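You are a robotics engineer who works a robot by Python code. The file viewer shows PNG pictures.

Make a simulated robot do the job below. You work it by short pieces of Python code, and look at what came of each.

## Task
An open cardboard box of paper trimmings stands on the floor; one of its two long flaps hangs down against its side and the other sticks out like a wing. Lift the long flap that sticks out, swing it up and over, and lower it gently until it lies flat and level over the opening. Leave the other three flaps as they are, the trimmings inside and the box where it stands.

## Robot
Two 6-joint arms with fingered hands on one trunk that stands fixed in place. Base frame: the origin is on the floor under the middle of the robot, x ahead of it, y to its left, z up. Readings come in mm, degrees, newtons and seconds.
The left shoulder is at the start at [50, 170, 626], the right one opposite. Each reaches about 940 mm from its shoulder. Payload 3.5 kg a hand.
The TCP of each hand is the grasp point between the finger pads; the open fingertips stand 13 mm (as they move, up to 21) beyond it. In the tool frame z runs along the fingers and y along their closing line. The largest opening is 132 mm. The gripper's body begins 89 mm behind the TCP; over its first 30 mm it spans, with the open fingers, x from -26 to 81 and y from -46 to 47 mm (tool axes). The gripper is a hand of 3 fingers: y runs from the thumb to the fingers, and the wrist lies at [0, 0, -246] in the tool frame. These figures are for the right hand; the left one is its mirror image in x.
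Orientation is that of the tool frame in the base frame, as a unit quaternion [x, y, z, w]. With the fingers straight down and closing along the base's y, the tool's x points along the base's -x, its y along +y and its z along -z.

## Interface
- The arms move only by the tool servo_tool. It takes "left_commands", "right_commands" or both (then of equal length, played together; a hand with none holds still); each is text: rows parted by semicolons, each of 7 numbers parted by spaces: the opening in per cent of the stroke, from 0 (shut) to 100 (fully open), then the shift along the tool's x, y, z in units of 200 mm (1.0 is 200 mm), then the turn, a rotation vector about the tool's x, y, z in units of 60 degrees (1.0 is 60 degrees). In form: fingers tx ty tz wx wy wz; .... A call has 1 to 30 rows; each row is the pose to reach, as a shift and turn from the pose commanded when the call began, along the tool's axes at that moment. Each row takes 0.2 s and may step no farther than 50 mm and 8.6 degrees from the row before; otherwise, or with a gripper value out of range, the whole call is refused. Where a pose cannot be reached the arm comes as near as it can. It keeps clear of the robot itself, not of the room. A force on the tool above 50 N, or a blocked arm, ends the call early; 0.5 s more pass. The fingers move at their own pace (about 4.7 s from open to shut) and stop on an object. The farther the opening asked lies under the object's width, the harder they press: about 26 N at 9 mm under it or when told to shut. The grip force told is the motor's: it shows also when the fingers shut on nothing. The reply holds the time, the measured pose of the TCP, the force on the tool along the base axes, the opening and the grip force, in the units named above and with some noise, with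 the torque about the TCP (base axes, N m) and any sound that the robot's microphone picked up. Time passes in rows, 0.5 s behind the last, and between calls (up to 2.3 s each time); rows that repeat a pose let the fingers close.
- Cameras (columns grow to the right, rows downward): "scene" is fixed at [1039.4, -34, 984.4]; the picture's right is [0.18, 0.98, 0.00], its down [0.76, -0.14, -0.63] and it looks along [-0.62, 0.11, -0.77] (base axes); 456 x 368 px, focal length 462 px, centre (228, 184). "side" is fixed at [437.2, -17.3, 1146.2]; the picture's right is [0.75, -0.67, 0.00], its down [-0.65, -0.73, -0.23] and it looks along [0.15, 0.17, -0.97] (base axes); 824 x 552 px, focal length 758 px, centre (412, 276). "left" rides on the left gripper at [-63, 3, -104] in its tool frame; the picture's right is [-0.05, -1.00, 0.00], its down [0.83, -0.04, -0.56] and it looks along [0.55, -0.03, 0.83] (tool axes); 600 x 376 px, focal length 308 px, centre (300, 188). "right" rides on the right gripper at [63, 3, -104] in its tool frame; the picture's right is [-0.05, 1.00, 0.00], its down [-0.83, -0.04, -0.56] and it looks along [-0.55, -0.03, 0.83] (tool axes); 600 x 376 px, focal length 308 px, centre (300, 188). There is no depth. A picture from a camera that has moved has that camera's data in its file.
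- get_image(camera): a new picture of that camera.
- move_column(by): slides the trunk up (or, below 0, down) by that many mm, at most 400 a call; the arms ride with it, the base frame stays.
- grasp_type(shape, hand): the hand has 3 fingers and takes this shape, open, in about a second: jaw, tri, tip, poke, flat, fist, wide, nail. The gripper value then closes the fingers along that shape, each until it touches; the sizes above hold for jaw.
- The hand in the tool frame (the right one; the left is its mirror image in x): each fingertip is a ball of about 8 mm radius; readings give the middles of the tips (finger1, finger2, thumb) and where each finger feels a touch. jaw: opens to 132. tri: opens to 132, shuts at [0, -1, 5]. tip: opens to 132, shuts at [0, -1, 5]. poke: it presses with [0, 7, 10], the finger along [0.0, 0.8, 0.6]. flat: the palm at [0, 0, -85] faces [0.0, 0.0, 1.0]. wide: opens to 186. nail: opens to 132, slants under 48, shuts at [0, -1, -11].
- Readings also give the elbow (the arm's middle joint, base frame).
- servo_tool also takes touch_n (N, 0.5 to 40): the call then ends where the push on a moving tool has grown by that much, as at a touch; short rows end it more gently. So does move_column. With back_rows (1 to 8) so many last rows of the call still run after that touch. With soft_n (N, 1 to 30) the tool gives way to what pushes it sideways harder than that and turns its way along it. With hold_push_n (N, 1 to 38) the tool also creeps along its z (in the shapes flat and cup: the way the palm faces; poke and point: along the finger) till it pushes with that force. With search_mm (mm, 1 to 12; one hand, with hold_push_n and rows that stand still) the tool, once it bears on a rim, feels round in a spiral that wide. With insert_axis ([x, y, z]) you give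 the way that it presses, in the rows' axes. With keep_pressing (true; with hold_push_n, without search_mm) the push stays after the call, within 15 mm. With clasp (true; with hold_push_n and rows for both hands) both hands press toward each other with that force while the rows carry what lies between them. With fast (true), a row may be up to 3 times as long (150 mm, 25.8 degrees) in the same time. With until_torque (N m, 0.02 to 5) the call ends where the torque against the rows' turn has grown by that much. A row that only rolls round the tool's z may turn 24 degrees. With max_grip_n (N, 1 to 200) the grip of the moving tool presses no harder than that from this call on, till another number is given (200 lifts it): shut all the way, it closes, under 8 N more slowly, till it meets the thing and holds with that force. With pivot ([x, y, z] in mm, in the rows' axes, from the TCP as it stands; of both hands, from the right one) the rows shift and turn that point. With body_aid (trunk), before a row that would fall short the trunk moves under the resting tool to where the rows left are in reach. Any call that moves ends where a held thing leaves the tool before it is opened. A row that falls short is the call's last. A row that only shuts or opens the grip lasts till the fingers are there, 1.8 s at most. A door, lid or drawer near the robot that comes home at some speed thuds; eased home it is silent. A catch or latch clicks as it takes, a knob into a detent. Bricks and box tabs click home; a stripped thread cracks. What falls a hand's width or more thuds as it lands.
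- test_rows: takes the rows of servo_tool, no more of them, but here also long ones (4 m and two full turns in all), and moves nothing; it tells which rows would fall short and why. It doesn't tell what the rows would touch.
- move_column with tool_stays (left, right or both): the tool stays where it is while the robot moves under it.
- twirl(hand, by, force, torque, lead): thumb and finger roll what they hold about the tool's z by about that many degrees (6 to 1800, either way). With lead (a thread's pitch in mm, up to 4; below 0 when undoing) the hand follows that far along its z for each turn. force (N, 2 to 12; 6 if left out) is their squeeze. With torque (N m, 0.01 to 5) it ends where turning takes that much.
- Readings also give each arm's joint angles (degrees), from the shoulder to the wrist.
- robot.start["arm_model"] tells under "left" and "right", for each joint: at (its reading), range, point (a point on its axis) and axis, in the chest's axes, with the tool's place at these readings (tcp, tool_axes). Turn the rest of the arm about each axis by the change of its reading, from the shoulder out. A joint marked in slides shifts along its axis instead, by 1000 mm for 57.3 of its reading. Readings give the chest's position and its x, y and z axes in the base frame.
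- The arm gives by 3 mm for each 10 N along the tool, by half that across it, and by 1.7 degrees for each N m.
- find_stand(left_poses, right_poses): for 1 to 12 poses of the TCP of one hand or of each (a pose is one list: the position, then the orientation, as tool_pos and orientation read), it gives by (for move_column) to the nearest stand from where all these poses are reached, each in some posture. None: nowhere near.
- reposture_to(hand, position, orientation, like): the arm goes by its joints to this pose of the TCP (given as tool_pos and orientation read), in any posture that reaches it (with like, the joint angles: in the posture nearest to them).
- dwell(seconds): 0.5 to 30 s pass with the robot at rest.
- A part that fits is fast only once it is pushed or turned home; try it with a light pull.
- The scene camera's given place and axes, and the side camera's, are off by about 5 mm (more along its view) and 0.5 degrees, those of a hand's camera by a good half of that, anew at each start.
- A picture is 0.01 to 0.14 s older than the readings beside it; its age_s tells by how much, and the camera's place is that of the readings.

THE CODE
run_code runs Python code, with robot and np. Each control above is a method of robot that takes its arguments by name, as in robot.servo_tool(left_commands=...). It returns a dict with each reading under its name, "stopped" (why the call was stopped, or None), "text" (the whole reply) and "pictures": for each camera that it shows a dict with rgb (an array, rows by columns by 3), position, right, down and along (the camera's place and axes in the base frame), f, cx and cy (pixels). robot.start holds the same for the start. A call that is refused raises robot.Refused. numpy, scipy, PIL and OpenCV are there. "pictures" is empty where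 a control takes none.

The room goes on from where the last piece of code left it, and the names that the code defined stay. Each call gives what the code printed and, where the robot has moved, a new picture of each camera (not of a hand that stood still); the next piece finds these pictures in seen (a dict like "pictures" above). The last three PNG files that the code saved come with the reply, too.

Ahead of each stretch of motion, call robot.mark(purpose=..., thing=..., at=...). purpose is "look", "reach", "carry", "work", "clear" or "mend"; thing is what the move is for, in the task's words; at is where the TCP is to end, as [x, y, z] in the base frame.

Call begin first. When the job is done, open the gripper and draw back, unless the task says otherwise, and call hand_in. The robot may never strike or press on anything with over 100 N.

Request:
begin()

```text
The code runs in /workdir/runs/start0.
clock: 0.0
left_tool_pos: [555.3, 328.1, 528.1]
left_orientation: [0.0, 1.0, 0.0, 0.0]
left_ft_force: [0.5, 0.2, 0.1]
left_moment: [0.04, -0.03, 0.02]
left_opening: 131.7
left_grasp_force: 0.0
left_shape: jaw
left_fingertips: [[-12.3, 74.5, 5.1], [12.4, 74.4, 5.1], [-0.7, -74.9, 3.6]]
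left_joint angles: [17.4, 105.7, 0.0, 7.4, 0.0, -105.7, 72.6]
left_elbow: [462.2, 300.0, 747.6]
right_tool_pos: [527.6, -224.2, 455.7]
right_orientation: [0.0, 1.0, 0.0, -0.001]
right_ft_force: [0.4, 0.1, -0.1]
right_moment: [-0.02, 0.0, 0.01]
right_opening: 132.1
right_grasp_force: 0.0
right_shape: jaw
right_fingertips: [[12.2, 74.2, 4.6], [-11.7, 74.3, 5.4], [0.1, -75.6, 3.0]]
right_joint angles: [6.4, 99.2, 0.0, 3.8, 0.0, -99.2, -96.4]
right_elbow: [426.3, -211.5, 689.4]
trunk travel left (down, up): [-111.0, 599.0]
chest position: [-0.6, 0.8, 625.5]
chest axes: [[1.0, -0.0002, -0.0001], [0.0002, 1.0, -0.0001], [0.0001, 0.0001, 1.0]]
at 0 s; pictures: scene, right, left, side
```

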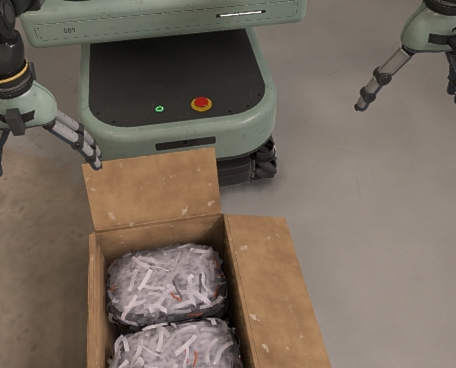

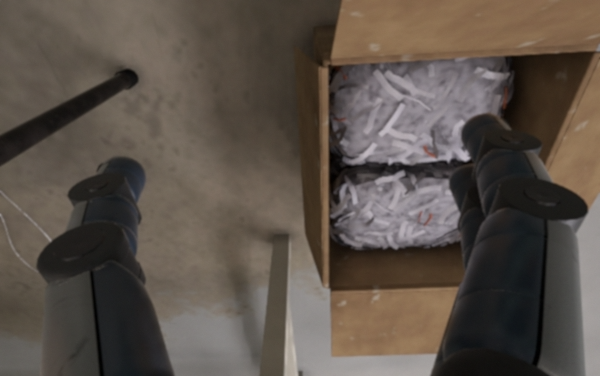

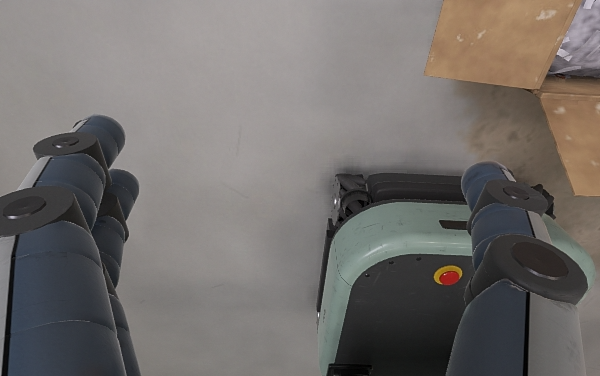

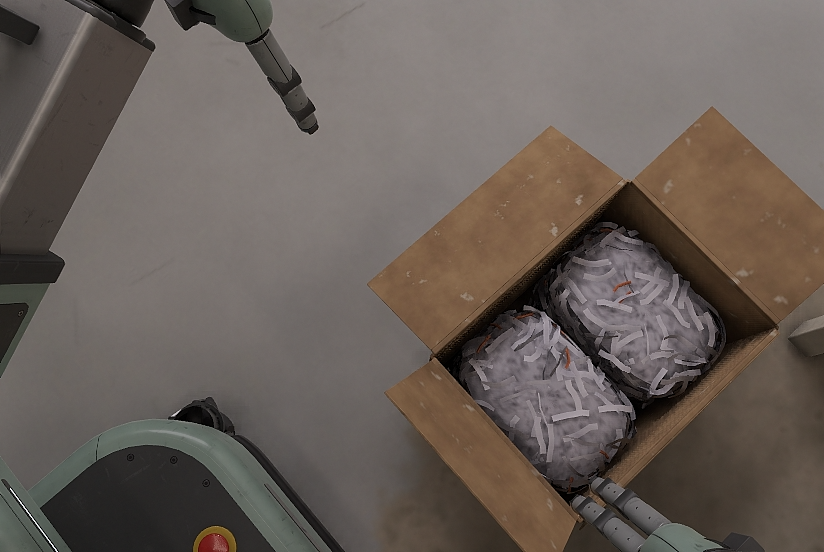

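```python
from PIL import Image
import json
P=robot.start["pictures"]
for k,v in P.items():
    print(k,{a:(np.round(b,4).tolist() if a!='rgb' else b.shape) for a,b in v.items()})
print(robot.start.keys())
print(robot.start["arm_model"])
def up(c,box,s,name):
    im=Image.fromarray(np.asarray(c['rgb']).astype(np.uint8)).crop(box)
    im=im.resize((im.width*s,im.height*s),Image.BICUBIC); im.save(name)
up(P['side'],(340,80,824,552),2,'side.png')
up(P['scene'],(50,120,370,368),4,'scene.png')
up(P['right'],(270,0,600,376),3,'right.png')
```

```text
scene {'position': [1039.4, -34.0, 984.4], 'right': [0.1752, 0.9845, 0.0], 'down': [0.7612, -0.1354, -0.6342], 'along': [-0.6244, 0.1111, -0.7731], 'f': 462.5, 'cx': 228.0, 'cy': 184.0, 'age_s': 0.137, 'rgb': (368, 456, 3)}
right {'position': [465.5, -219.4, 559.9], 'right': [0.0518, 0.9986, 0.0002], 'down': [0.8314, -0.0432, 0.554], 'along': [0.5532, -0.0286, -0.8325], 'f': 308.3, 'cx': 300.0, 'cy': 188.0, 'age_s': 0.129, 'rgb': (376, 600, 3)}
left {'position': [620.3, 331.8, 632.0], 'right': [0.0525, -0.9987, -0.0014], 'down': [-0.8304, -0.0445, 0.5553], 'along': [-0.5546, -0.028, -0.8316], 'f': 308.3, 'cx': 300.0, 'cy': 188.0, 'age_s': 0.12, 'rgb': (376, 600, 3)}
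side {'position': [437.2, -17.3, 1146.2], 'right': [0.7457, -0.6663, 0.0], 'down': [-0.6491, -0.7264, -0.2259], 'along': [0.1505, 0.1685, -0.9741], 'f': 758.3, 'cx': 412.0, 'cy': 276.0, 'age_s': 0.118, 'rgb': (552, 824, 3)}
dict_keys(['stopped', 'text', 'clock', 'left_tool_pos', 'left_orientation', 'left_ft_force', 'left_moment', 'left_opening', 'left_grasp_force', 'left_shape', 'left_fingertips', 'left_joint angles', 'left_elbow', 'right_tool_pos', 'right_orientation', 'right_ft_force', 'right_moment', 'right_opening', 'right_grasp_force', 'right_shape', 'right_fingertips', 'right_joint angles', 'right_elbow', 'trunk travel left (down, up)', 'chest position', 'chest axes', 'pictures', 'arm_model'])
{'left': {'at': [17.4, 105.7, 0.01, 7.44, 0.0, -105.69, 72.59], 'range': [[-107.0, 107.0], [38.0, 138.0], [0.0, 0.0], [0.0, 16.0], [-164.0, 164.0], [-115.0, 115.0], [-172.0, 172.0]], 'point': [[49.9, 169.9, -129.3], [49.9, 169.9, 0.7], [325.5, 256.3, 82.0], [463.1, 299.4, 122.5], [463.1, 299.4, 122.5], [554.9, 328.2, 149.6], [555.0, 328.2, 84.6]], 'axis': [[-0.0001, -0.0001, 1.0], [0.2991, -0.9542, -0.0001], [0.0, 0.0, 0.0], [0.9186, 0.2879, 0.2708], [-0.9186, -0.2879, -0.2708], [0.2991, -0.9542, -0.0001], [-0.0002, -0.0002, 1.0]], 'slides': [False, False, False, True, False, False, False], 'tcp': [555.0, 328.3, -96.8], 'tool_axes': [[-1.0, 0.0, -0.0002], [0.0, 1.0, 0.0002], [0.0002, 0.0002, -1.0]]}, 'right': {'at': [6.37, 99.18, 0.0, 3.77, 0.0, -99.18, -96.36], 'range': [[-107.0, 107.0], [38.0, 138.0], [0.0, 0.0], [0.0, 16.0], [-164.0, 164.0], [-115.0, 115.0], [-172.0, 172.0]], 'point': [[49.9, -170.1, -129.3], [49.9, -170.1, 0.7], [344.3, -202.9, 48.6], [428.4, -212.3, 62.3], [428.4, -212.3, 62.3], [526.5, -223.3, 78.2], [526.5, -223.3, 13.2]], 'axis': [[0.0001, 0.0001, -1.0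], [-0.1109, -0.9938, -0.0001], [0.0, 0.0, 0.0], [0.9811, -0.1095, 0.1596], [0.9811, -0.1095, 0.1596], [-0.1109, -0.9938, -0.0001], [0.0001, 0.0001, -1.0]], 'slides': [False, False, False, True, False, False, False], 'tcp': [526.5, -223.3, -168.1], 'tool_axes': [[-1.0, 0.0002, -0.0001], [0.0002, 1.0, 0.0001], [0.0001, 0.0001, -1.0]]}}
at 0 s; pictures: side.png, scene.png, right.png
```

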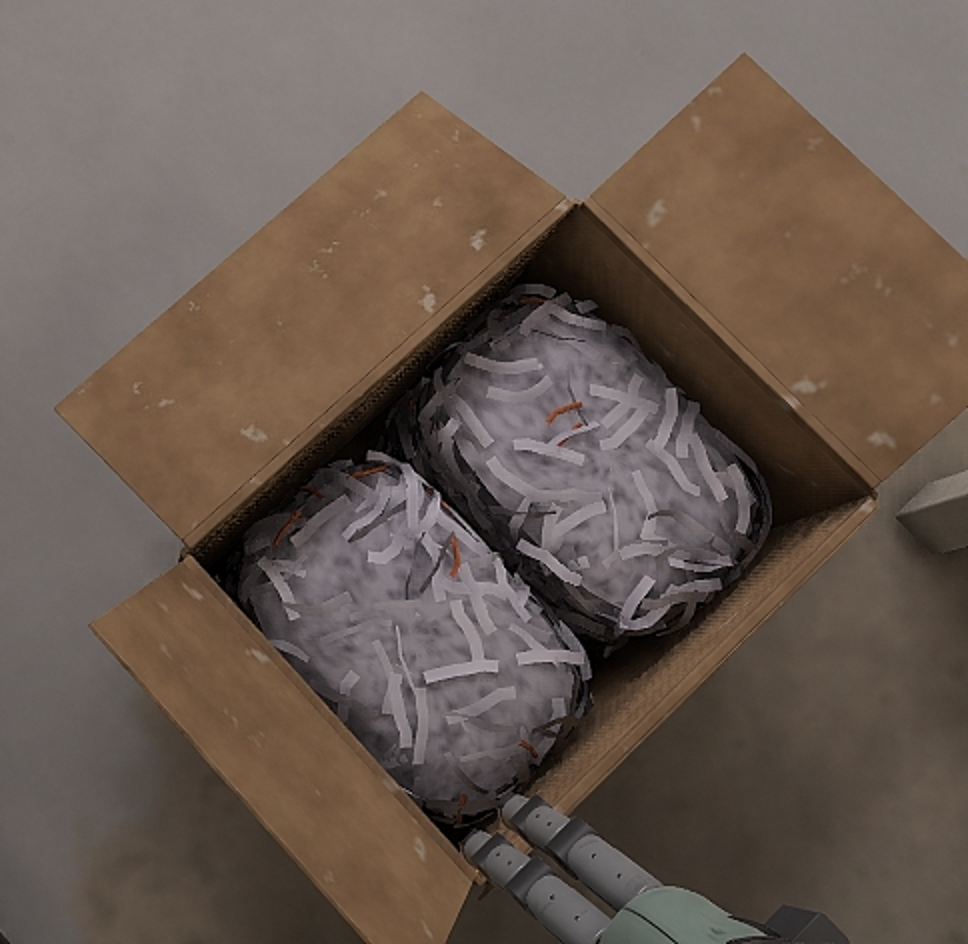

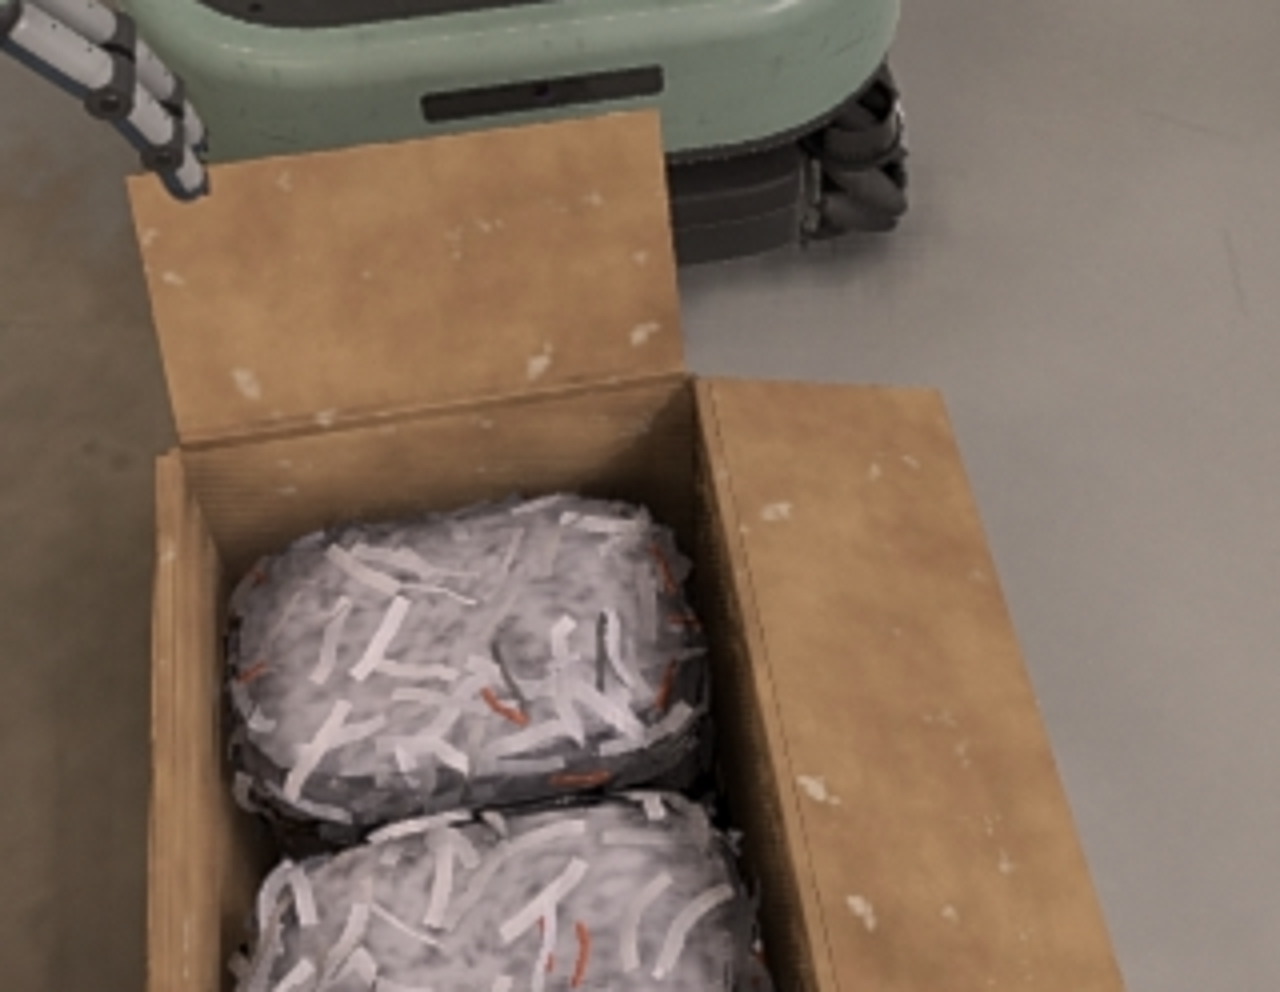

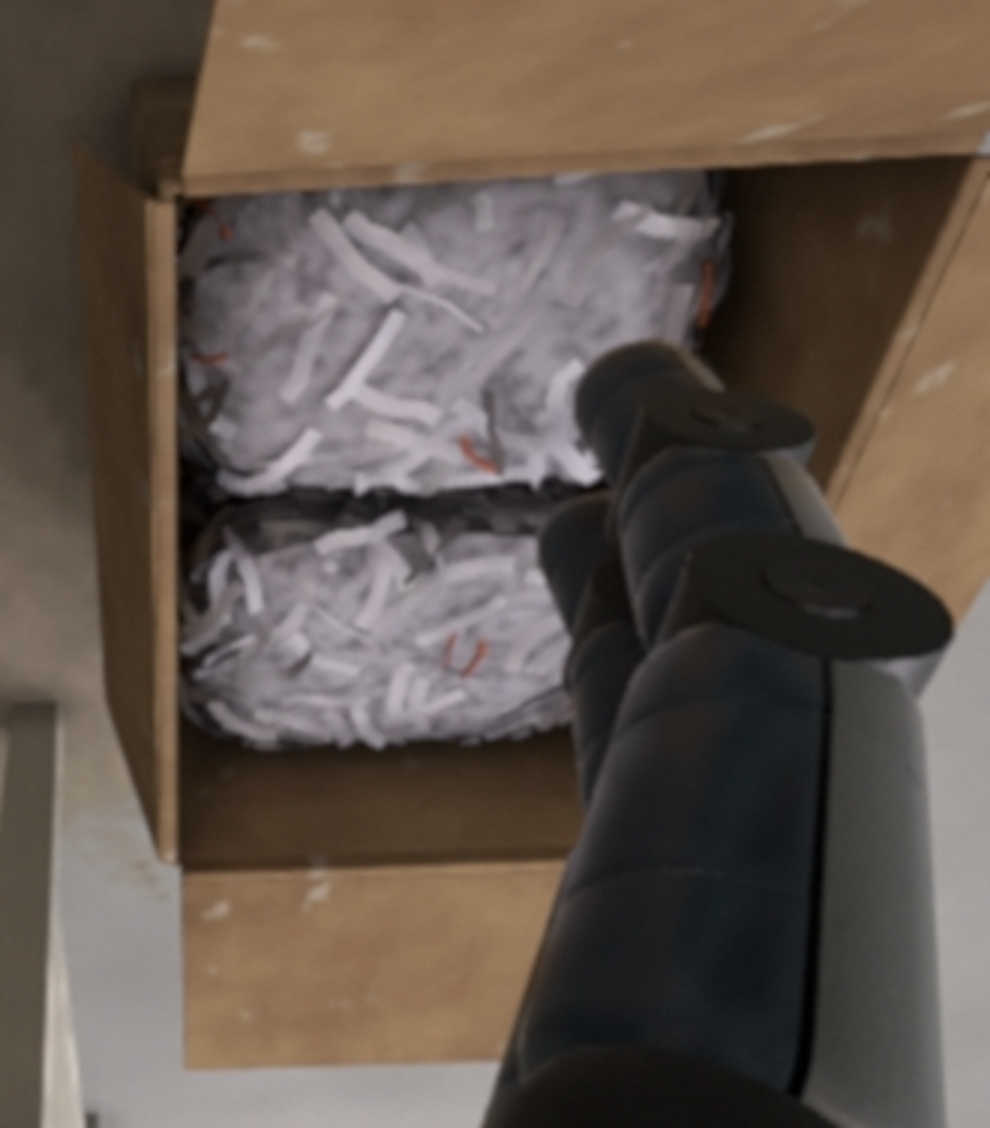

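```python
def ray(c,u,v):
    d=np.array(c['along'])+np.array(c['right'])*(u-c['cx'])/c['f']+np.array(c['down'])*(v-c['cy'])/c['f']
    return np.array(c['position'],float),d/np.linalg.norm(d)
def proj(c,p):
    d=np.array(p,float)-np.array(c['position'])
    z=d@np.array(c['along'])
    return np.array([c['cx']+c['f']*(d@np.array(c['right']))/z,c['cy']+c['f']*(d@np.array(c['down']))/z])
def tri(obs):
    A=np.zeros((3,3));b=np.zeros(3)
    for c,u,v in obs:
        o,d=ray(c,u,v);M=np.eye(3)-np.outer(d,d);A+=M;b+=M@o
    p=np.linalg.solve(A,b)
    return p,[np.round(proj(c,p)-[u,v],1).tolist() for c,u,v in obs]
def onz(c,u,v,z):
    o,d=ray(c,u,v);return o+d*(z-o[2])/d[2]
S,C,L,Rr=P['side'],P['scene'],P['left'],P['right']
pts={'nearleft':[(S,433,356.5),(C,223.75,214.25),(L,538,91),(Rr,599,52)],
'wing near':[(S,367.5,284),(C,285,217.75),(L,425,74)],
'nearright':[(C,95,231.75),(Rr,330,63.3),(S,579,519)],
'farright':[(S,778,326.5),(Rr,330,288)],
'nearflap L':[(S,385,393),(C,214.5,147.5),(L,575,195)],
'spot wing':[(S,466.5,296.5),(C,244,247.75),(L,518,14),(Rr,581,126)],
'spot farflap':[(S,780.5,300),(Rr,342.3,303.3)],
}
for k,o in pts.items():
    p,e=tri(o);print(k,np.round(p,1),e)
up(L,(400,0,600,220),5,'left.png')
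```

```text
nearleft [529.   46.6 263.6] [[1.2, -0.4], [-1.0, -0.1], [-1.0, -1.0], [3.3, -2.1]]
wing near [532.2 170.7 227.1] [[0.7, -0.5], [-0.6, -0.5], [-1.1, -0.2]]
nearright [ 527.3 -194.8  264. ] [[-0.5, 0.1], [0.6, -0.4], [-0.2, -0.4]]
farright [ 857.9 -196.4  252.3] [[-2.7, -1.1], [-1.8, 1.0]]
nearflap L [455.8  44.1 374.2] [[0.2, -0.4], [-0.4, -0.6], [-0.7, -0.9]]
spot wing [605.4  79.1 242.7] [[-4.1, -0.0], [3.1, 3.6], [11.3, -1.1], [1.6, -4.9]]
spot farflap [ 879.6 -176.6  263.4] [[-1.0, -0.4], [-0.7, 0.4]]
at 0 s; pictures: left.png
```

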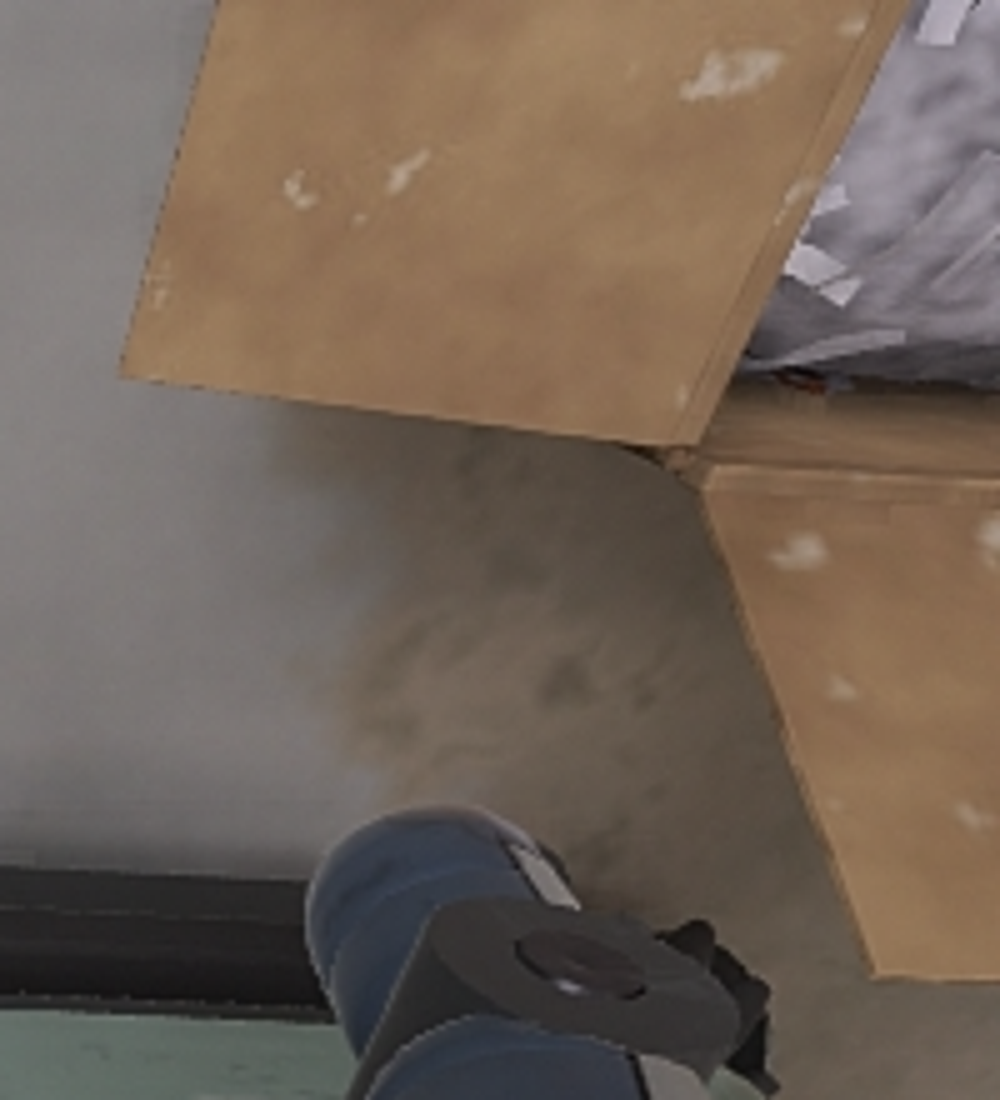

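```python
for n,(u,v,z) in {'nearleft':(433,356.5,264),'farleft':(629,181,264),'farright':(778,326.5,264),'nearright':(579,519,264),'wingnear':(367.5,284,227),'wingfar':(551,126,227)}.items():
    print(n,np.round(onz(S,u,v,z),1))
print(np.round(onz(Rr,330,288,264),1))
# far flap
for z in (264,280,300,320,340):
    print(z,np.round(onz(S,712,106.5,z),1),np.round(onz(Rr,331.7,356,z),1))
up(S,(400,320,470,400),12,'a.png')
up(S,(595,150,665,220),12,'b.png')
up(C,(195,190,295,250),10,'c.png')
```

```text
nearleft [527.6  47.2 264. ]
farleft [852.5  46.9 264. ]
farright [ 853.9 -197.   264. ]
nearright [ 527.2 -195.2  264. ]
wingnear [531.2 170.9 227. ]
wingfar [848.2 170.7 227. ]
[ 840.8 -194.7  264. ]
264 [1001.3   47.   264. ] [1029.6 -191.2  264. ]
280 [991.1  45.8 280. ] [ 999.1 -192.7  280. ]
300 [978.3  44.3 300. ] [ 961.  -194.6  300. ]
320 [965.5  42.9 320. ] [ 922.9 -196.6  320. ]
340 [952.7  41.4 340. ] [ 884.7 -198.5  340. ]
at 0 s; pictures: a.png, b.png, c.png
```

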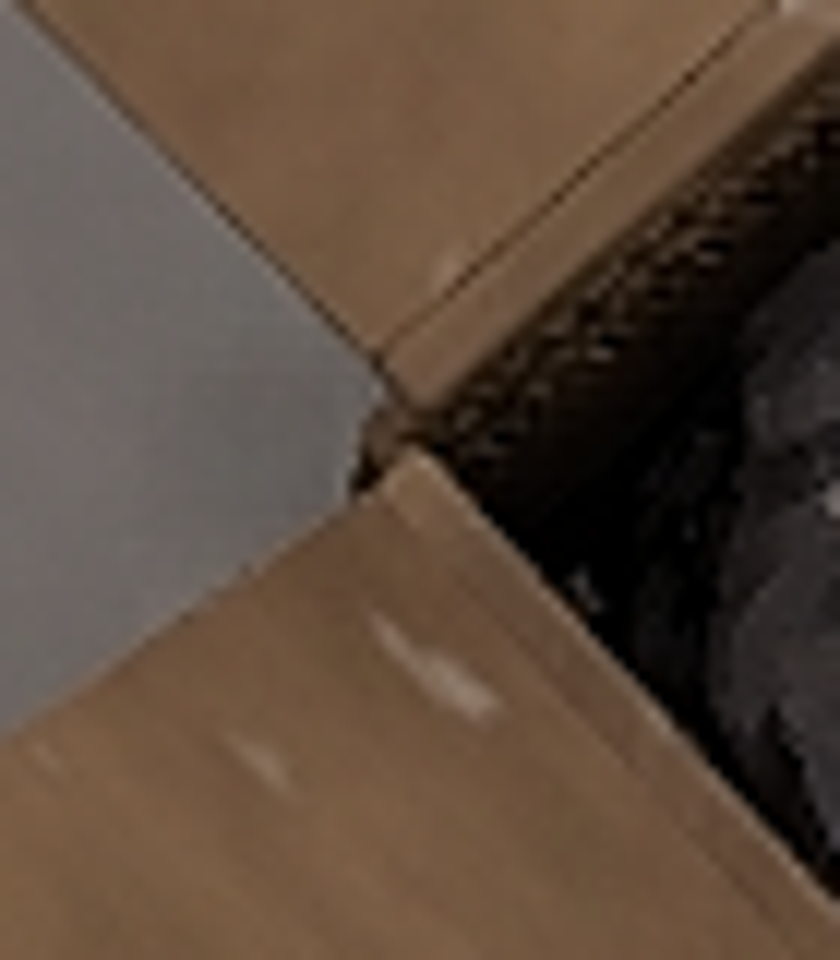

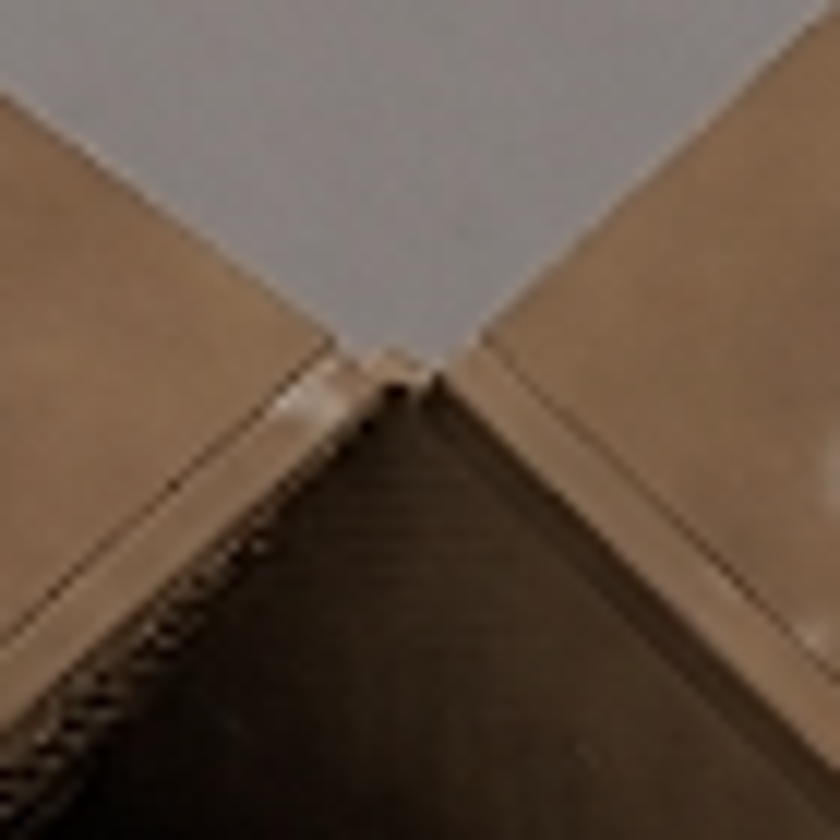

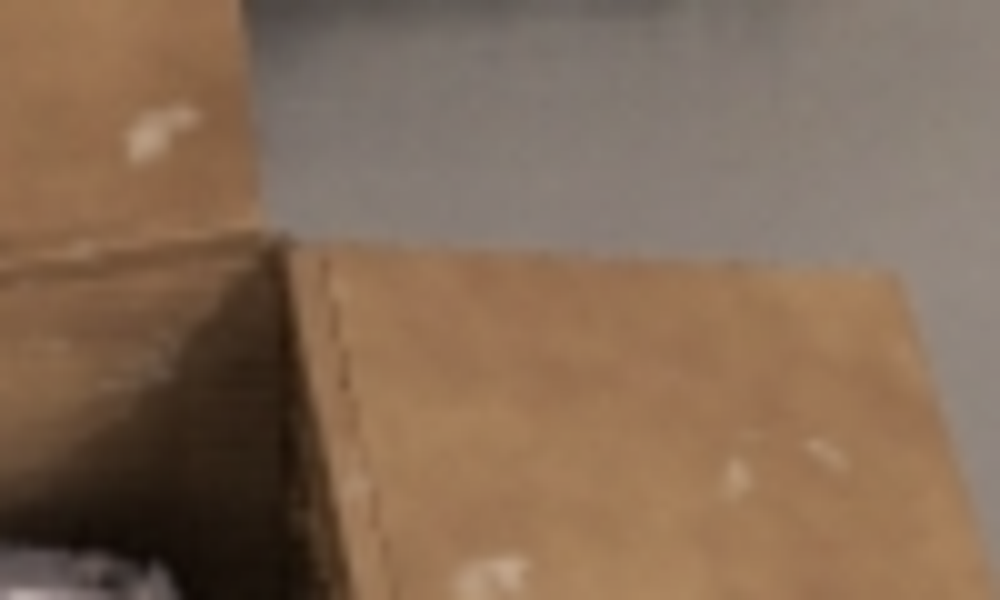

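```python
from scipy.spatial.transform import Rotation as Rot
from scipy.interpolate import PchipInterpolator as Pc
R0=np.diag([-1.,1,-1])
HY,HZ,FL=49.,262.,127.
def Rh(al,be):
    return Rot.from_euler('x',-(90-al),degrees=True).as_matrix()@Rot.from_euler('y',-be,degrees=True).as_matrix()@R0
def ftip(g): return np.array([0,g/2+8.3,5+8*(1-((g-66)/66)**2)])
def ttip(g): return ftip(g)*[1,-1,1]+[0,-.5,-1]
def flapco(p,th):
    t=np.radians(th);d=np.array([p[1]-HY,p[2]-HZ])
    return np.array([d@[np.cos(t),np.sin(t)],d@[-np.sin(t),np.cos(t)]])
def fromflap(x,r,n,th):
    t=np.radians(th);return np.array([x,HY+r*np.cos(t)-n*np.sin(t),HZ+r*np.sin(t)+n*np.cos(t)])
cmd=[np.array([555.0,328.3,528.4]),R0.copy()]
def rows(path):
    p0,Rc=cmd;out=[];pp,Rp=p0,Rc;mx=[0,0]
    for p,R,g in path:
        t=Rc.T@(p-p0)/200;w=np.degrees(Rot.from_matrix(Rc.T@R).as_rotvec())/60
        mx=[max(mx[0],np.linalg.norm(p-pp)),max(mx[1],np.degrees(Rot.from_matrix(Rp.T@R).magnitude()))];pp,Rp=p,R
        out.append(' '.join('%.4f'%v for v in [min(100,g/1.32),*t,*w]))
    print('max step',np.round(mx,1))
    return '; '.join(out)
def go(path,**k):
    r=robot.servo_tool(left_commands=rows(path),**k)
    if r['stopped'] is None: cmd[0],cmd[1]=path[-1][0].copy(),path[-1][1].copy()
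    else: cmd[0],cmd[1]=np.array(r['left_tool_pos']),Rot.from_quat(r['left_orientation']).as_matrix()
    print('\n'.join(l for l in r['text'].split('\n') if not l.startswith('right_')));print('stopped',r['stopped'],'cmd',np.round(cmd[0],1))
    return r
X=672.
G0=72
Rend=Rh(15,25)
tip_end=np.array([X,148,195.])
pend=tip_end-Rend@ftip(G0)
print(pend,Rend[:,2],'wrist dist',np.linalg.norm(pend-246*Rend[:,2]-[50,170,626]))
B=[cmd[0],np.array([610,310,400.]),pend+np.array([-15,135,-5]),pend]
N=20;path1=[]
for i in range(1,N+1):
    u=i/N;s=u*u*(3-2*u)
    p=(1-s)**3*B[0]+3*(1-s)**2*s*B[1]+3*(1-s)*s*s*B[2]+s**3*B[3]
    v=min(1,u/0.85);q=v*v*(3-2*v)
    R=Rh(90-75*q,25*q);path1.append((p,R,G0))
    g=max(G0,132-28*0.2*i)
    print(i,np.round(p),np.round(flapco(p+R@ftip(g),-17)),np.round(flapco(p+R@ttip(g),-17)),round(np.linalg.norm(p-246*R[:,2]-[50,170,626])))
print(robot.test_rows(left_commands=rows(path1))['text'])
```

```text
[666.5339043  147.85697617 240.82441167] [ 0.42261826 -0.8754261  -0.23456972] wrist dist 638.1975815841361
1 [556. 328. 526.] [260. 348.] [122. 308.] 550
2 [560. 327. 518.] [259. 335.] [125. 302.] 550
3 [565. 325. 505.] [259. 317.] [129. 293.] 551
4 [572. 322. 487.] [259. 293.] [133. 280.] 553
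5 [580. 319. 466.] [259. 265.] [138. 264.] 556
6 [589. 314. 442.] [257. 235.] [142. 244.] 561
7 [598. 309. 416.] [255. 202.] [147. 223.] 567
8 [608. 301. 388.] [250. 168.] [151. 200.] 576
9 [617. 293. 361.] [244. 135.] [154. 176.] 586
10 [626. 282. 335.] [235. 103.] [155. 151.] 598
11 [634. 269. 310.] [225.  74.] [154. 128.] 610
12 [641. 255. 289.] [213.  48.] [148. 108.] 622
13 [648. 238. 272.] [199.  24.] [140.  91.] 631
14 [653. 221. 259.] [184.   5.] [129.  76.] 638
15 [658. 204. 250.] [167.  -9.] [117.  64.] 643
16 [661. 187. 245.] [151. -20.] [103.  55.] 644
17 [664. 171. 242.] [136. -27.] [90. 49.] 643
18 [665. 159. 241.] [125. -32.] [78. 44.] 641
19 [666. 151. 241.] [117. -34.] [71. 42.] 639
20 [667. 148. 241.] [114. -35.] [68. 41.] 638
max step [30.4  7. ]
every row is in reach
left fingertips at the last pose, as now bent (base frame): [[680.0, 168.0, 170.0], [658.0, 158.0, 167.0], [668.0, 125.0, 313.0]]
at 0 s; pictures: scene, side
```

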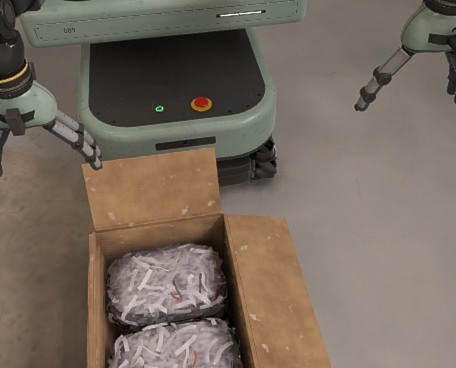

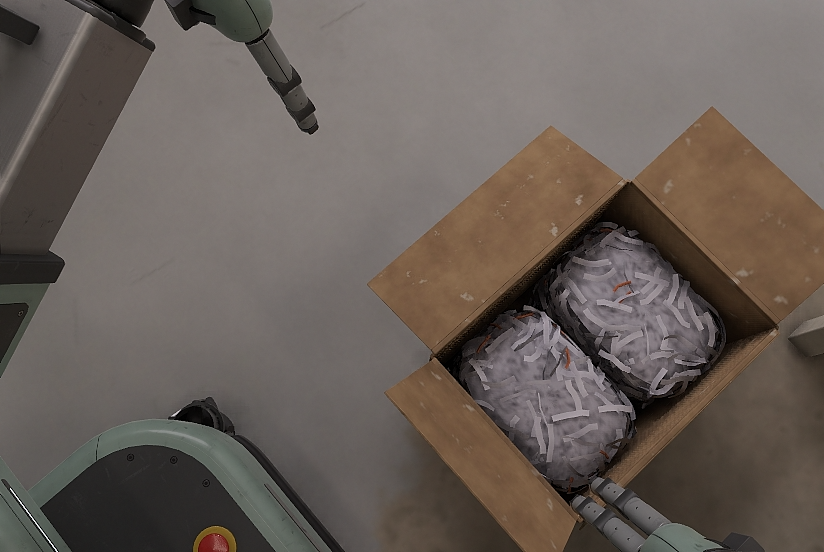

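```python
G0=64;B0=18
Rend=Rh(15,B0)
tip_end=np.array([X,143,196.])
pend=tip_end-Rend@ftip(G0)
B=[cmd[0],np.array([610,310,400.]),pend+np.array([-15,135,-15]),pend]
N=20;path1=[]
for i in range(1,N+1):
    u=i/N;s=u*u*(3-2*u)
    p=(1-s)**3*B[0]+3*(1-s)**2*s*B[1]+3*(1-s)*s*s*B[2]+s**3*B[3]
    v=min(1,u/0.85);q=v*v*(3-2*v)
    R=Rh(90-75*q,B0*q);g=max(G0,132-5.2*i);path1.append((p,R,g))
    if i>11: print(i,np.round(p),np.round(flapco(p+R@ftip(g),-17)),np.round(flapco(p+R@ttip(g),-17)),round(np.linalg.norm(p-246*R[:,2]-[50,170,626])))
t=robot.test_rows(left_commands=rows(path1))['text'];print(t)
if 'every row is in reach' in t:
    robot.mark(purpose="reach",thing="the long flap that sticks out",at=np.round(pend).tolist())
    r=go(path1)
```

```text
12 [642. 252. 283.] [212.  41.] [148. 100.] 644
13 [649. 236. 266.] [196.  20.] [141.  81.] 655
14 [655. 218. 253.] [180.   1.] [130.  66.] 664
15 [659. 200. 244.] [163. -13.] [117.  54.] 669
16 [662. 183. 239.] [146. -23.] [103.  46.] 671
17 [665. 168. 237.] [132. -29.] [90. 40.] 669
18 [667. 156. 237.] [120. -33.] [78. 36.] 667
19 [668. 147. 238.] [112. -35.] [70. 34.] 665
20 [668. 145. 238.] [109. -36.] [67. 34.] 664
max step [31.4  6.8]
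every row is in reach
left fingertips at the last pose, as now bent (base frame): [[681.0, 163.0, 167.0], [658.0, 156.0, 165.0], [669.0, 121.0, 310.0]]
max step [31.4  6.8]
clock: 4.7
left_tool_pos: [668.9, 144.5, 237.4]
left_orientation: [-0.096, 0.783, -0.602, 0.123]
left_ft_force: [-0.3, 0.4, -0.1]
left_moment: [0.02, 0.06, 0.0]
left_opening: 63.9
left_grasp_force: 0.0
left_shape: jaw
left_fingertips: [[-12.2, 40.3, 5.1], [13.1, 39.5, 4.6], [-1.1, -40.5, 4.3]]
left_joint angles: [20.3, 60.4, 0.0, 14.0, 76.8, -84.6, 56.3]
left_elbow: [511.4, 340.1, 349.8]
left joints allow a turn about the tool's z of: [220.0, -110.0]
trunk travel left (down, up): [-111.0, 599.0]
chest position: [-0.6, 0.8, 625.5]
chest axes: [[1.0, 0.0, -0.0002], [0.0, 1.0, -0.0001], [0.0002, 0.0001, 1.0]]
stopped None cmd [668.  144.5 238.1]
at 5 s; pictures: scene, left, side
```

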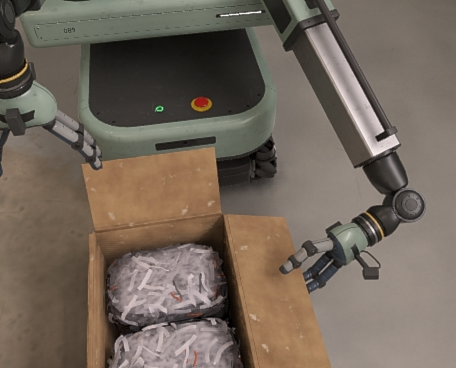

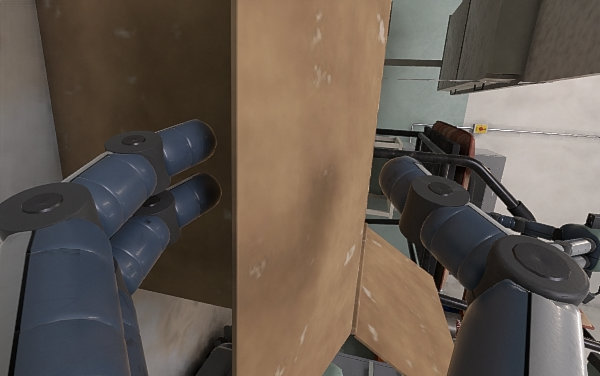

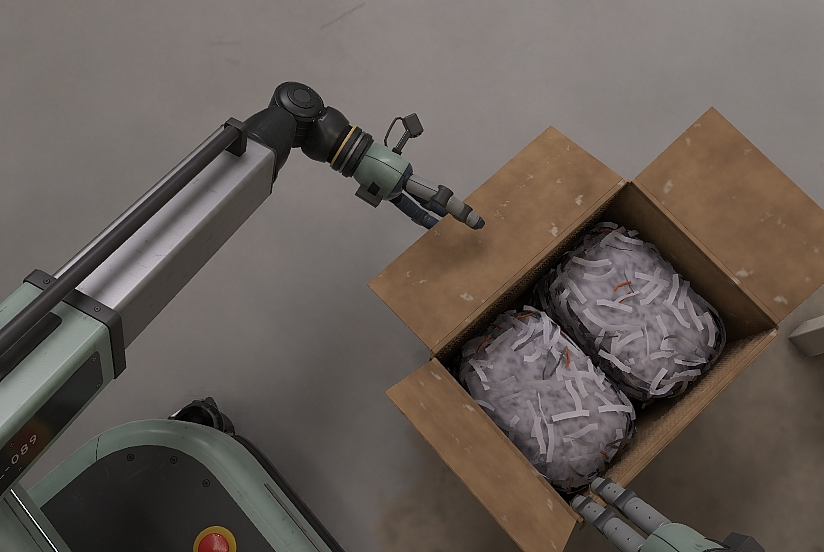

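```python
def ftip(g): return np.array([0,g/2+8.2,5.])
p,R=cmd;tp=p+R@ftip(G0);r0=np.hypot(tp[1]-HY,tp[2]-HZ);ph0=np.degrees(np.arctan2(tp[2]-HZ,tp[1]-HY))
th0=ph0+np.degrees(np.arcsin(10.5/r0));rr0=np.sqrt(r0**2-10.5**2);print(tp,th0,rr0)
X=tp[0]
TH=[th0,10,50,90,130,155,180,200]
fr=Pc(TH,[rr0,102,98,95,87,95,100,100]);fa=Pc(TH,[15,22,45,70,90,90,88,88]);fb=Pc(TH,[B0,17,13,7,1,0,0,0]);fg=Pc(TH,[G0,46,35,35,35,50,62,62])
def pose(th):
    R=Rh(float(fa(th)),float(fb(th)));g=float(fg(th))
    return (fromflap(X,float(fr(th)),-10.5,th)-R@ftip(g),R,g)
allp=[]
for th in np.linspace(th0,190,24):
    p,R,g=pose(th);allp.append((p,R,g))
    print(round(th),np.round(p),np.round(flapco(p+R@ttip(g),max(th,-17))),np.round(p-246*R[:,2]))
t=robot.test_rows(left_commands=rows(allp))['text'];print(t)
def seg(a,b,N):
    u=np.arange(1,N+1)/N;s=0.5*u+0.5*u*u*(3-2*u)
    return [pose(a+(b-a)*k) for k in s]
if 'every row is in reach' in t:
    pa=seg(th0,60,16)
    robot.mark(purpose="work",thing="the long flap that sticks out",at=np.round(pa[-1][0]).tolist())
    r=go(pa)
```

```text
[669.53013414 150.31656993 198.06399662] -27.22599009660774 119.34240600132236
-27 [668. 145. 238.] [74. 38.] [592. 370. 299.]
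-18 [668. 148. 255.] [73. 52.] [592. 374. 318.]
-8 [668. 149. 271.] [79. 54.] [593. 373. 340.]
1 [668. 147. 286.] [84. 53.] [595. 368. 365.]
11 [668. 144. 301.] [90. 51.] [596. 362. 390.]
20 [668. 139. 315.] [95. 48.] [599. 351. 419.]
29 [668. 131. 328.] [99. 45.] [603. 333. 452.]
39 [668. 120. 340.] [101.  43.] [607. 308. 486.]
48 [668. 108. 350.] [103.  41.] [612. 280. 517.]
58 [668.  93. 359.] [106.  41.] [617. 249. 543.]
67 [669.  78. 366.] [108.  40.] [623. 213. 566.]
77 [669.  61. 370.] [110.  39.] [630. 175. 584.]
86 [669.  44. 371.] [113.  38.] [636. 136. 597.]
96 [669.  27. 369.] [115.  37.] [643.  97. 603.]
105 [669.  11. 363.] [115.  36.] [650.  55. 604.]
114 [669.  -4. 355.] [115.  34.] [657.  16. 600.]
124 [669. -17. 346.] [118.  32.] [663. -13. 592.]
133 [669. -29. 338.] [124.  27.] [666. -29. 584.]
143 [670. -45. 330.] [137.  24.] [668. -45. 576.]
152 [670. -62. 320.] [152.  19.] [669. -62. 566.]
162 [670. -75. 308.] [165.  10.] [670. -73. 554.]
171 [670. -85. 294.] [175.  -2.] [670. -79. 540.]
181 [670. -90. 278.] [179. -15.] [670. -82. 524.]
190 [670. -90. 261.] [177. -28.] [670. -82. 507.]
max step [19.2  6.5]
every row is in reach
left fingertips at the last pose, as now bent (base frame): [[682.0, -51.0, 255.0], [658.0, -51.0, 255.0], [670.0, -131.0, 259.0]]
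max step [10.8  4.3]
clock: 8.9
left_tool_pos: [667.9, 90.0, 360.2]
left_orientation: [-0.035, 0.938, -0.33, 0.098]
left_ft_force: [0.3, 0.2, -0.2]
left_moment: [0.01, -0.04, 0.01]
left_opening: 35.7
left_grasp_force: 0.1
left_shape: jaw
left_fingertips: [[-12.3, 25.4, 5.8], [12.7, 24.8, 4.9], [-0.4, -26.2, 4.3]]
left_touch: [-, [11.8, 18.5, 5.9], -]
left_joint angles: [7.1, 82.4, 0.0, 9.0, 40.5, -76.7, 79.4]
left_elbow: [520.0, 229.9, 561.9]
left joints allow a turn about the tool's z of: [250.0, -90.0]
trunk travel left (down, up): [-111.0, 599.0]
chest position: [-0.6, 0.7, 625.5]
chest axes: [[1.0, 0.0, -0.0002], [0.0, 1.0, 0.0], [0.0002, 0.0, 1.0]]
stopped None cmd [668.5  89.7 360.9]
at 9 s; pictures: scene, left, side
```

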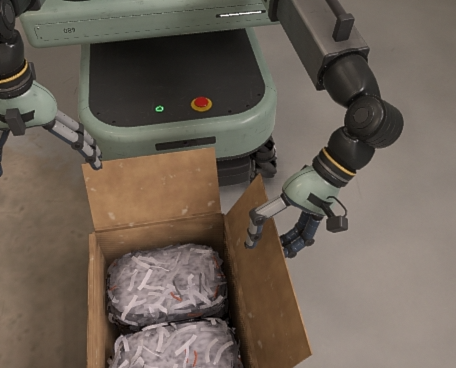

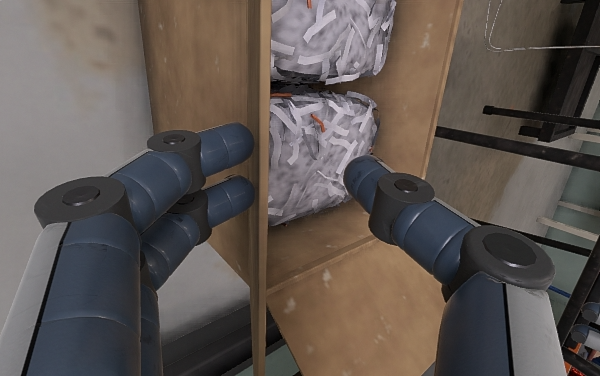

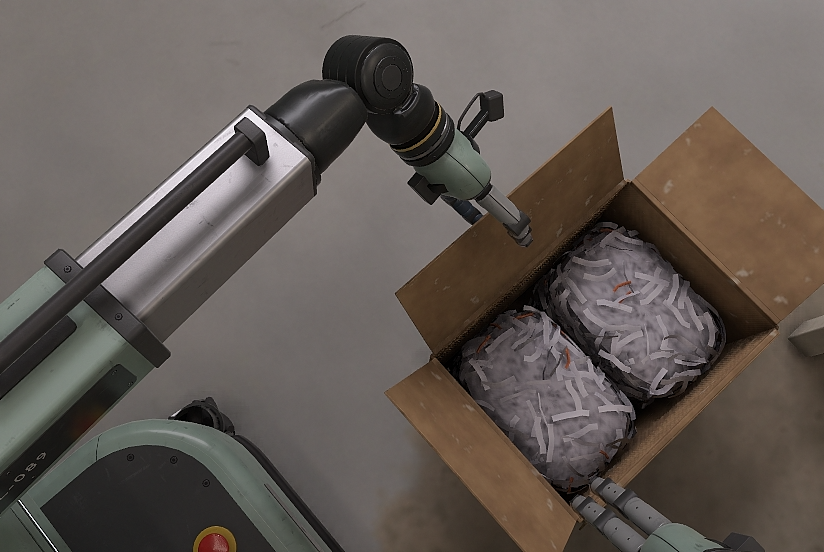

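```python
S1,C1=seen['side'],seen['scene']
for o in ([(S1,395,293),(C1,260,175)],[(S1,611,106),(C1,311,354)]):
    p,e=tri(o);print(np.round(p,1),e,np.degrees(np.arctan2(p[2]-HZ,p[1]-HY)),np.hypot(p[2]-HZ,p[1]-HY))
pa=seg(60,128,14)
robot.mark(purpose="work",thing="the long flap that sticks out",at=np.round(pa[-1][0]).tolist())
r=go(pa)
```

```text
[531.8 114.3 368.7] [[0.6, 0.8], [0.6, -0.1]] 58.521380466347836 125.07946774376684
[848.9 112.3 372.4] [[0.8, 1.1], [1.1, -0.2]] 60.16743146495873 127.26027642288643
max step [11.   4.1]
clock: 12.2
left_tool_pos: [669.8, -20.4, 344.0]
left_orientation: [-0.001, 1.0, -0.001, 0.011]
left_ft_force: [0.3, 0.0, 0.5]
left_moment: [-0.02, 0.02, 0.01]
left_opening: 35.1
left_grasp_force: 0.0
left_shape: jaw
left_fingertips: [[-12.3, 25.4, 5.8], [12.7, 24.8, 4.9], [-0.4, -26.2, 4.3]]
left_touch: [-, [11.6, 18.8, 9.4], -]
left_joint angles: [-17.2, 86.8, 0.0, 12.8, -0.3, -85.6, 107.2]
left_elbow: [565.9, 9.6, 595.0]
left joints allow a turn about the tool's z of: [280.0, -60.0]
trunk travel left (down, up): [-111.0, 599.0]
chest position: [-0.6, 0.5, 625.5]
chest axes: [[1.0, 0.0, -0.0002], [0.0, 1.0, 0.0003], [0.0002, -0.0003, 1.0]]
stopped None cmd [669.4 -22.  342.1]
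at 12 s; pictures: scene, left, side
```

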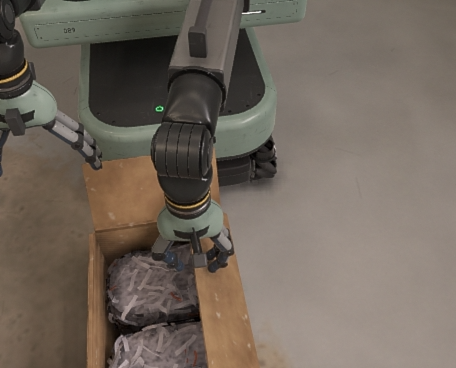

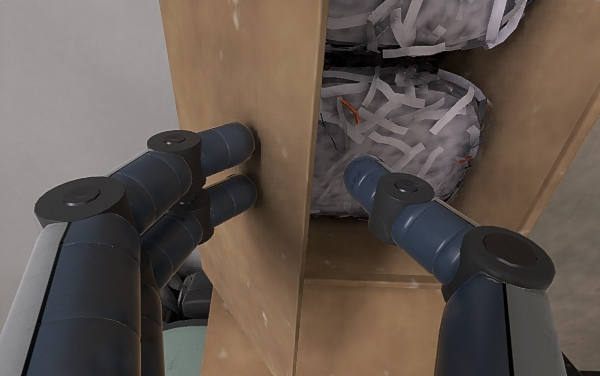

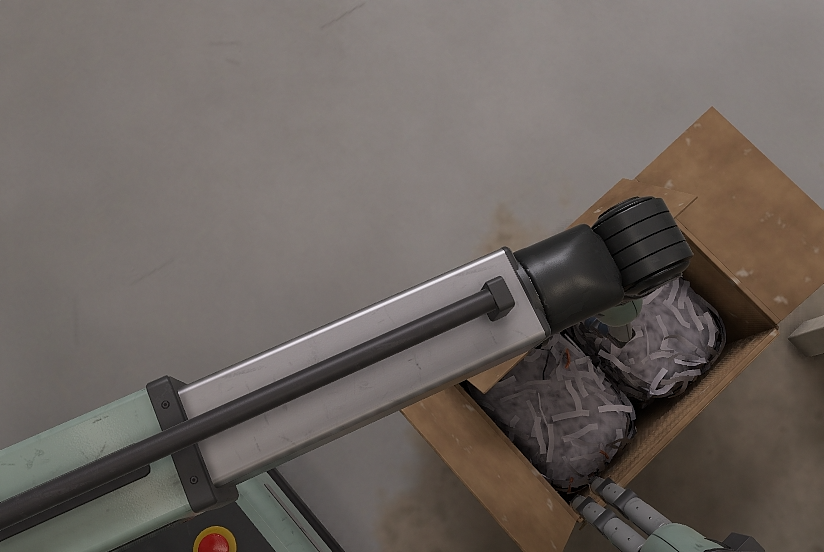

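```python
print('trimmings',tri([(S,568,358),(C,176,297),(Rr,429,152)]))
S2,C2,L2=seen['side'],seen['scene'],seen['left']
print(tri([(S2,484,393),(C2,190,205)]))
def onx(c,u,v,x):
    o,d=ray(c,u,v);return o+d*(x-o[0])/d[0]
print(onx(S2,697,197,848.5))
N=20;u=np.arange(1,N+1)/N;s=np.sin(u*np.pi/2)*0.6+0.4*u*u*(3-2*u)
pa=[pose(128+52*k) for k in s]
robot.mark(purpose="work",thing="the long flap that sticks out",at=np.round(pa[-1][0]).tolist())
r=go(pa)
```

```text
trimmings (array([655.75766688, -62.04720996, 204.88246408]), [[-0.9, 1.1], [-0.3, 0.6], [0.9, 0.8]])
(array([536.86732857, -18.45641755, 317.72974198]), [[-2.7, -3.2], [-2.5, 0.2]])
[848.5        -22.45458784 361.73543951]
max step [7.2 0.4]
clock: 16.5
left_tool_pos: [669.3, -88.8, 279.3]
left_orientation: [0.0, 1.0, -0.017, 0.0]
left_ft_force: [-0.6, -0.4, 0.6]
left_moment: [0.03, 0.01, -0.02]
left_opening: 61.5
left_grasp_force: 0.1
left_shape: jaw
left_fingertips: [[-11.6, 38.8, 4.7], [12.8, 38.8, 5.4], [0.6, -40.7, 4.5]]
left_joint angles: [-22.1, 81.5, 0.0, 14.7, 1.8, -80.7, 111.8]
left_elbow: [579.4, -43.6, 540.4]
left joints allow a turn about the tool's z of: [280.0, -60.0]
trunk travel left (down, up): [-111.0, 599.0]
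chest position: [-0.6, 0.5, 625.5]
chest axes: [[1.0, 0.0, -0.0002], [0.0, 1.0, 0.0003], [0.0002, -0.0003, 1.0]]
stopped None cmd [669.5 -90.  278.9]
at 16 s; pictures: scene, left, side
```

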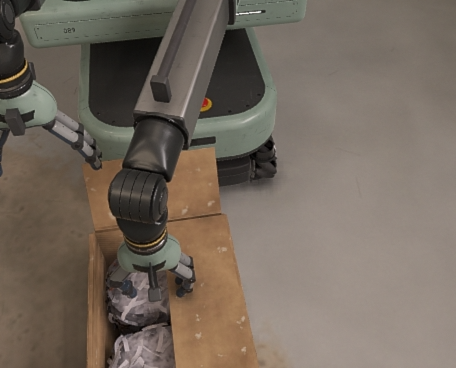

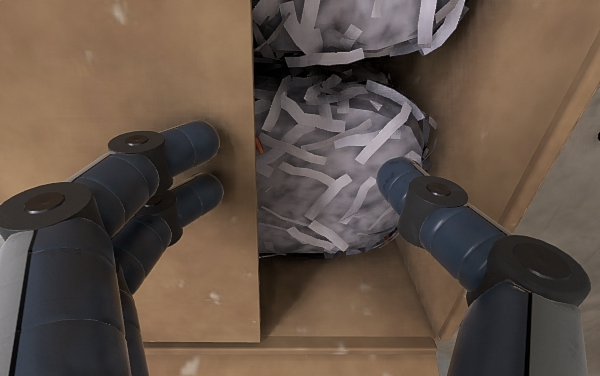

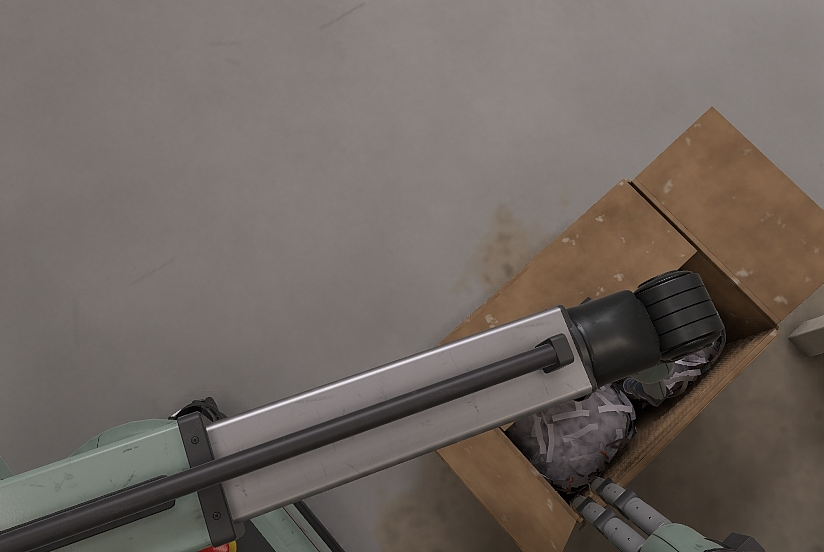

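```python
S3,C3,L3=seen['side'],seen['scene'],seen['left']
g=robot.get_image(camera='right');R3=g['pictures']['right']
up(L3,(130,290,460,376),4,'a.png')
up(S3,(600,160,730,290),8,'b.png')
up(R3,(300,20,600,140),4,'c.png')
print(onx(S3,696,250,848.5),onx(S3,623,179.5,848.5))
print(onx(L3,260,342,531.5),onx(L3,146,341,531.5))
```

```text
[848.5        -68.37869628 266.93184961] [848.5         53.21682826 263.7085746 ]
[531.5        -70.41196208 268.48498866] [531.5          4.43297323 267.43516893]
at 16 s; pictures: a.png, b.png, c.png
```

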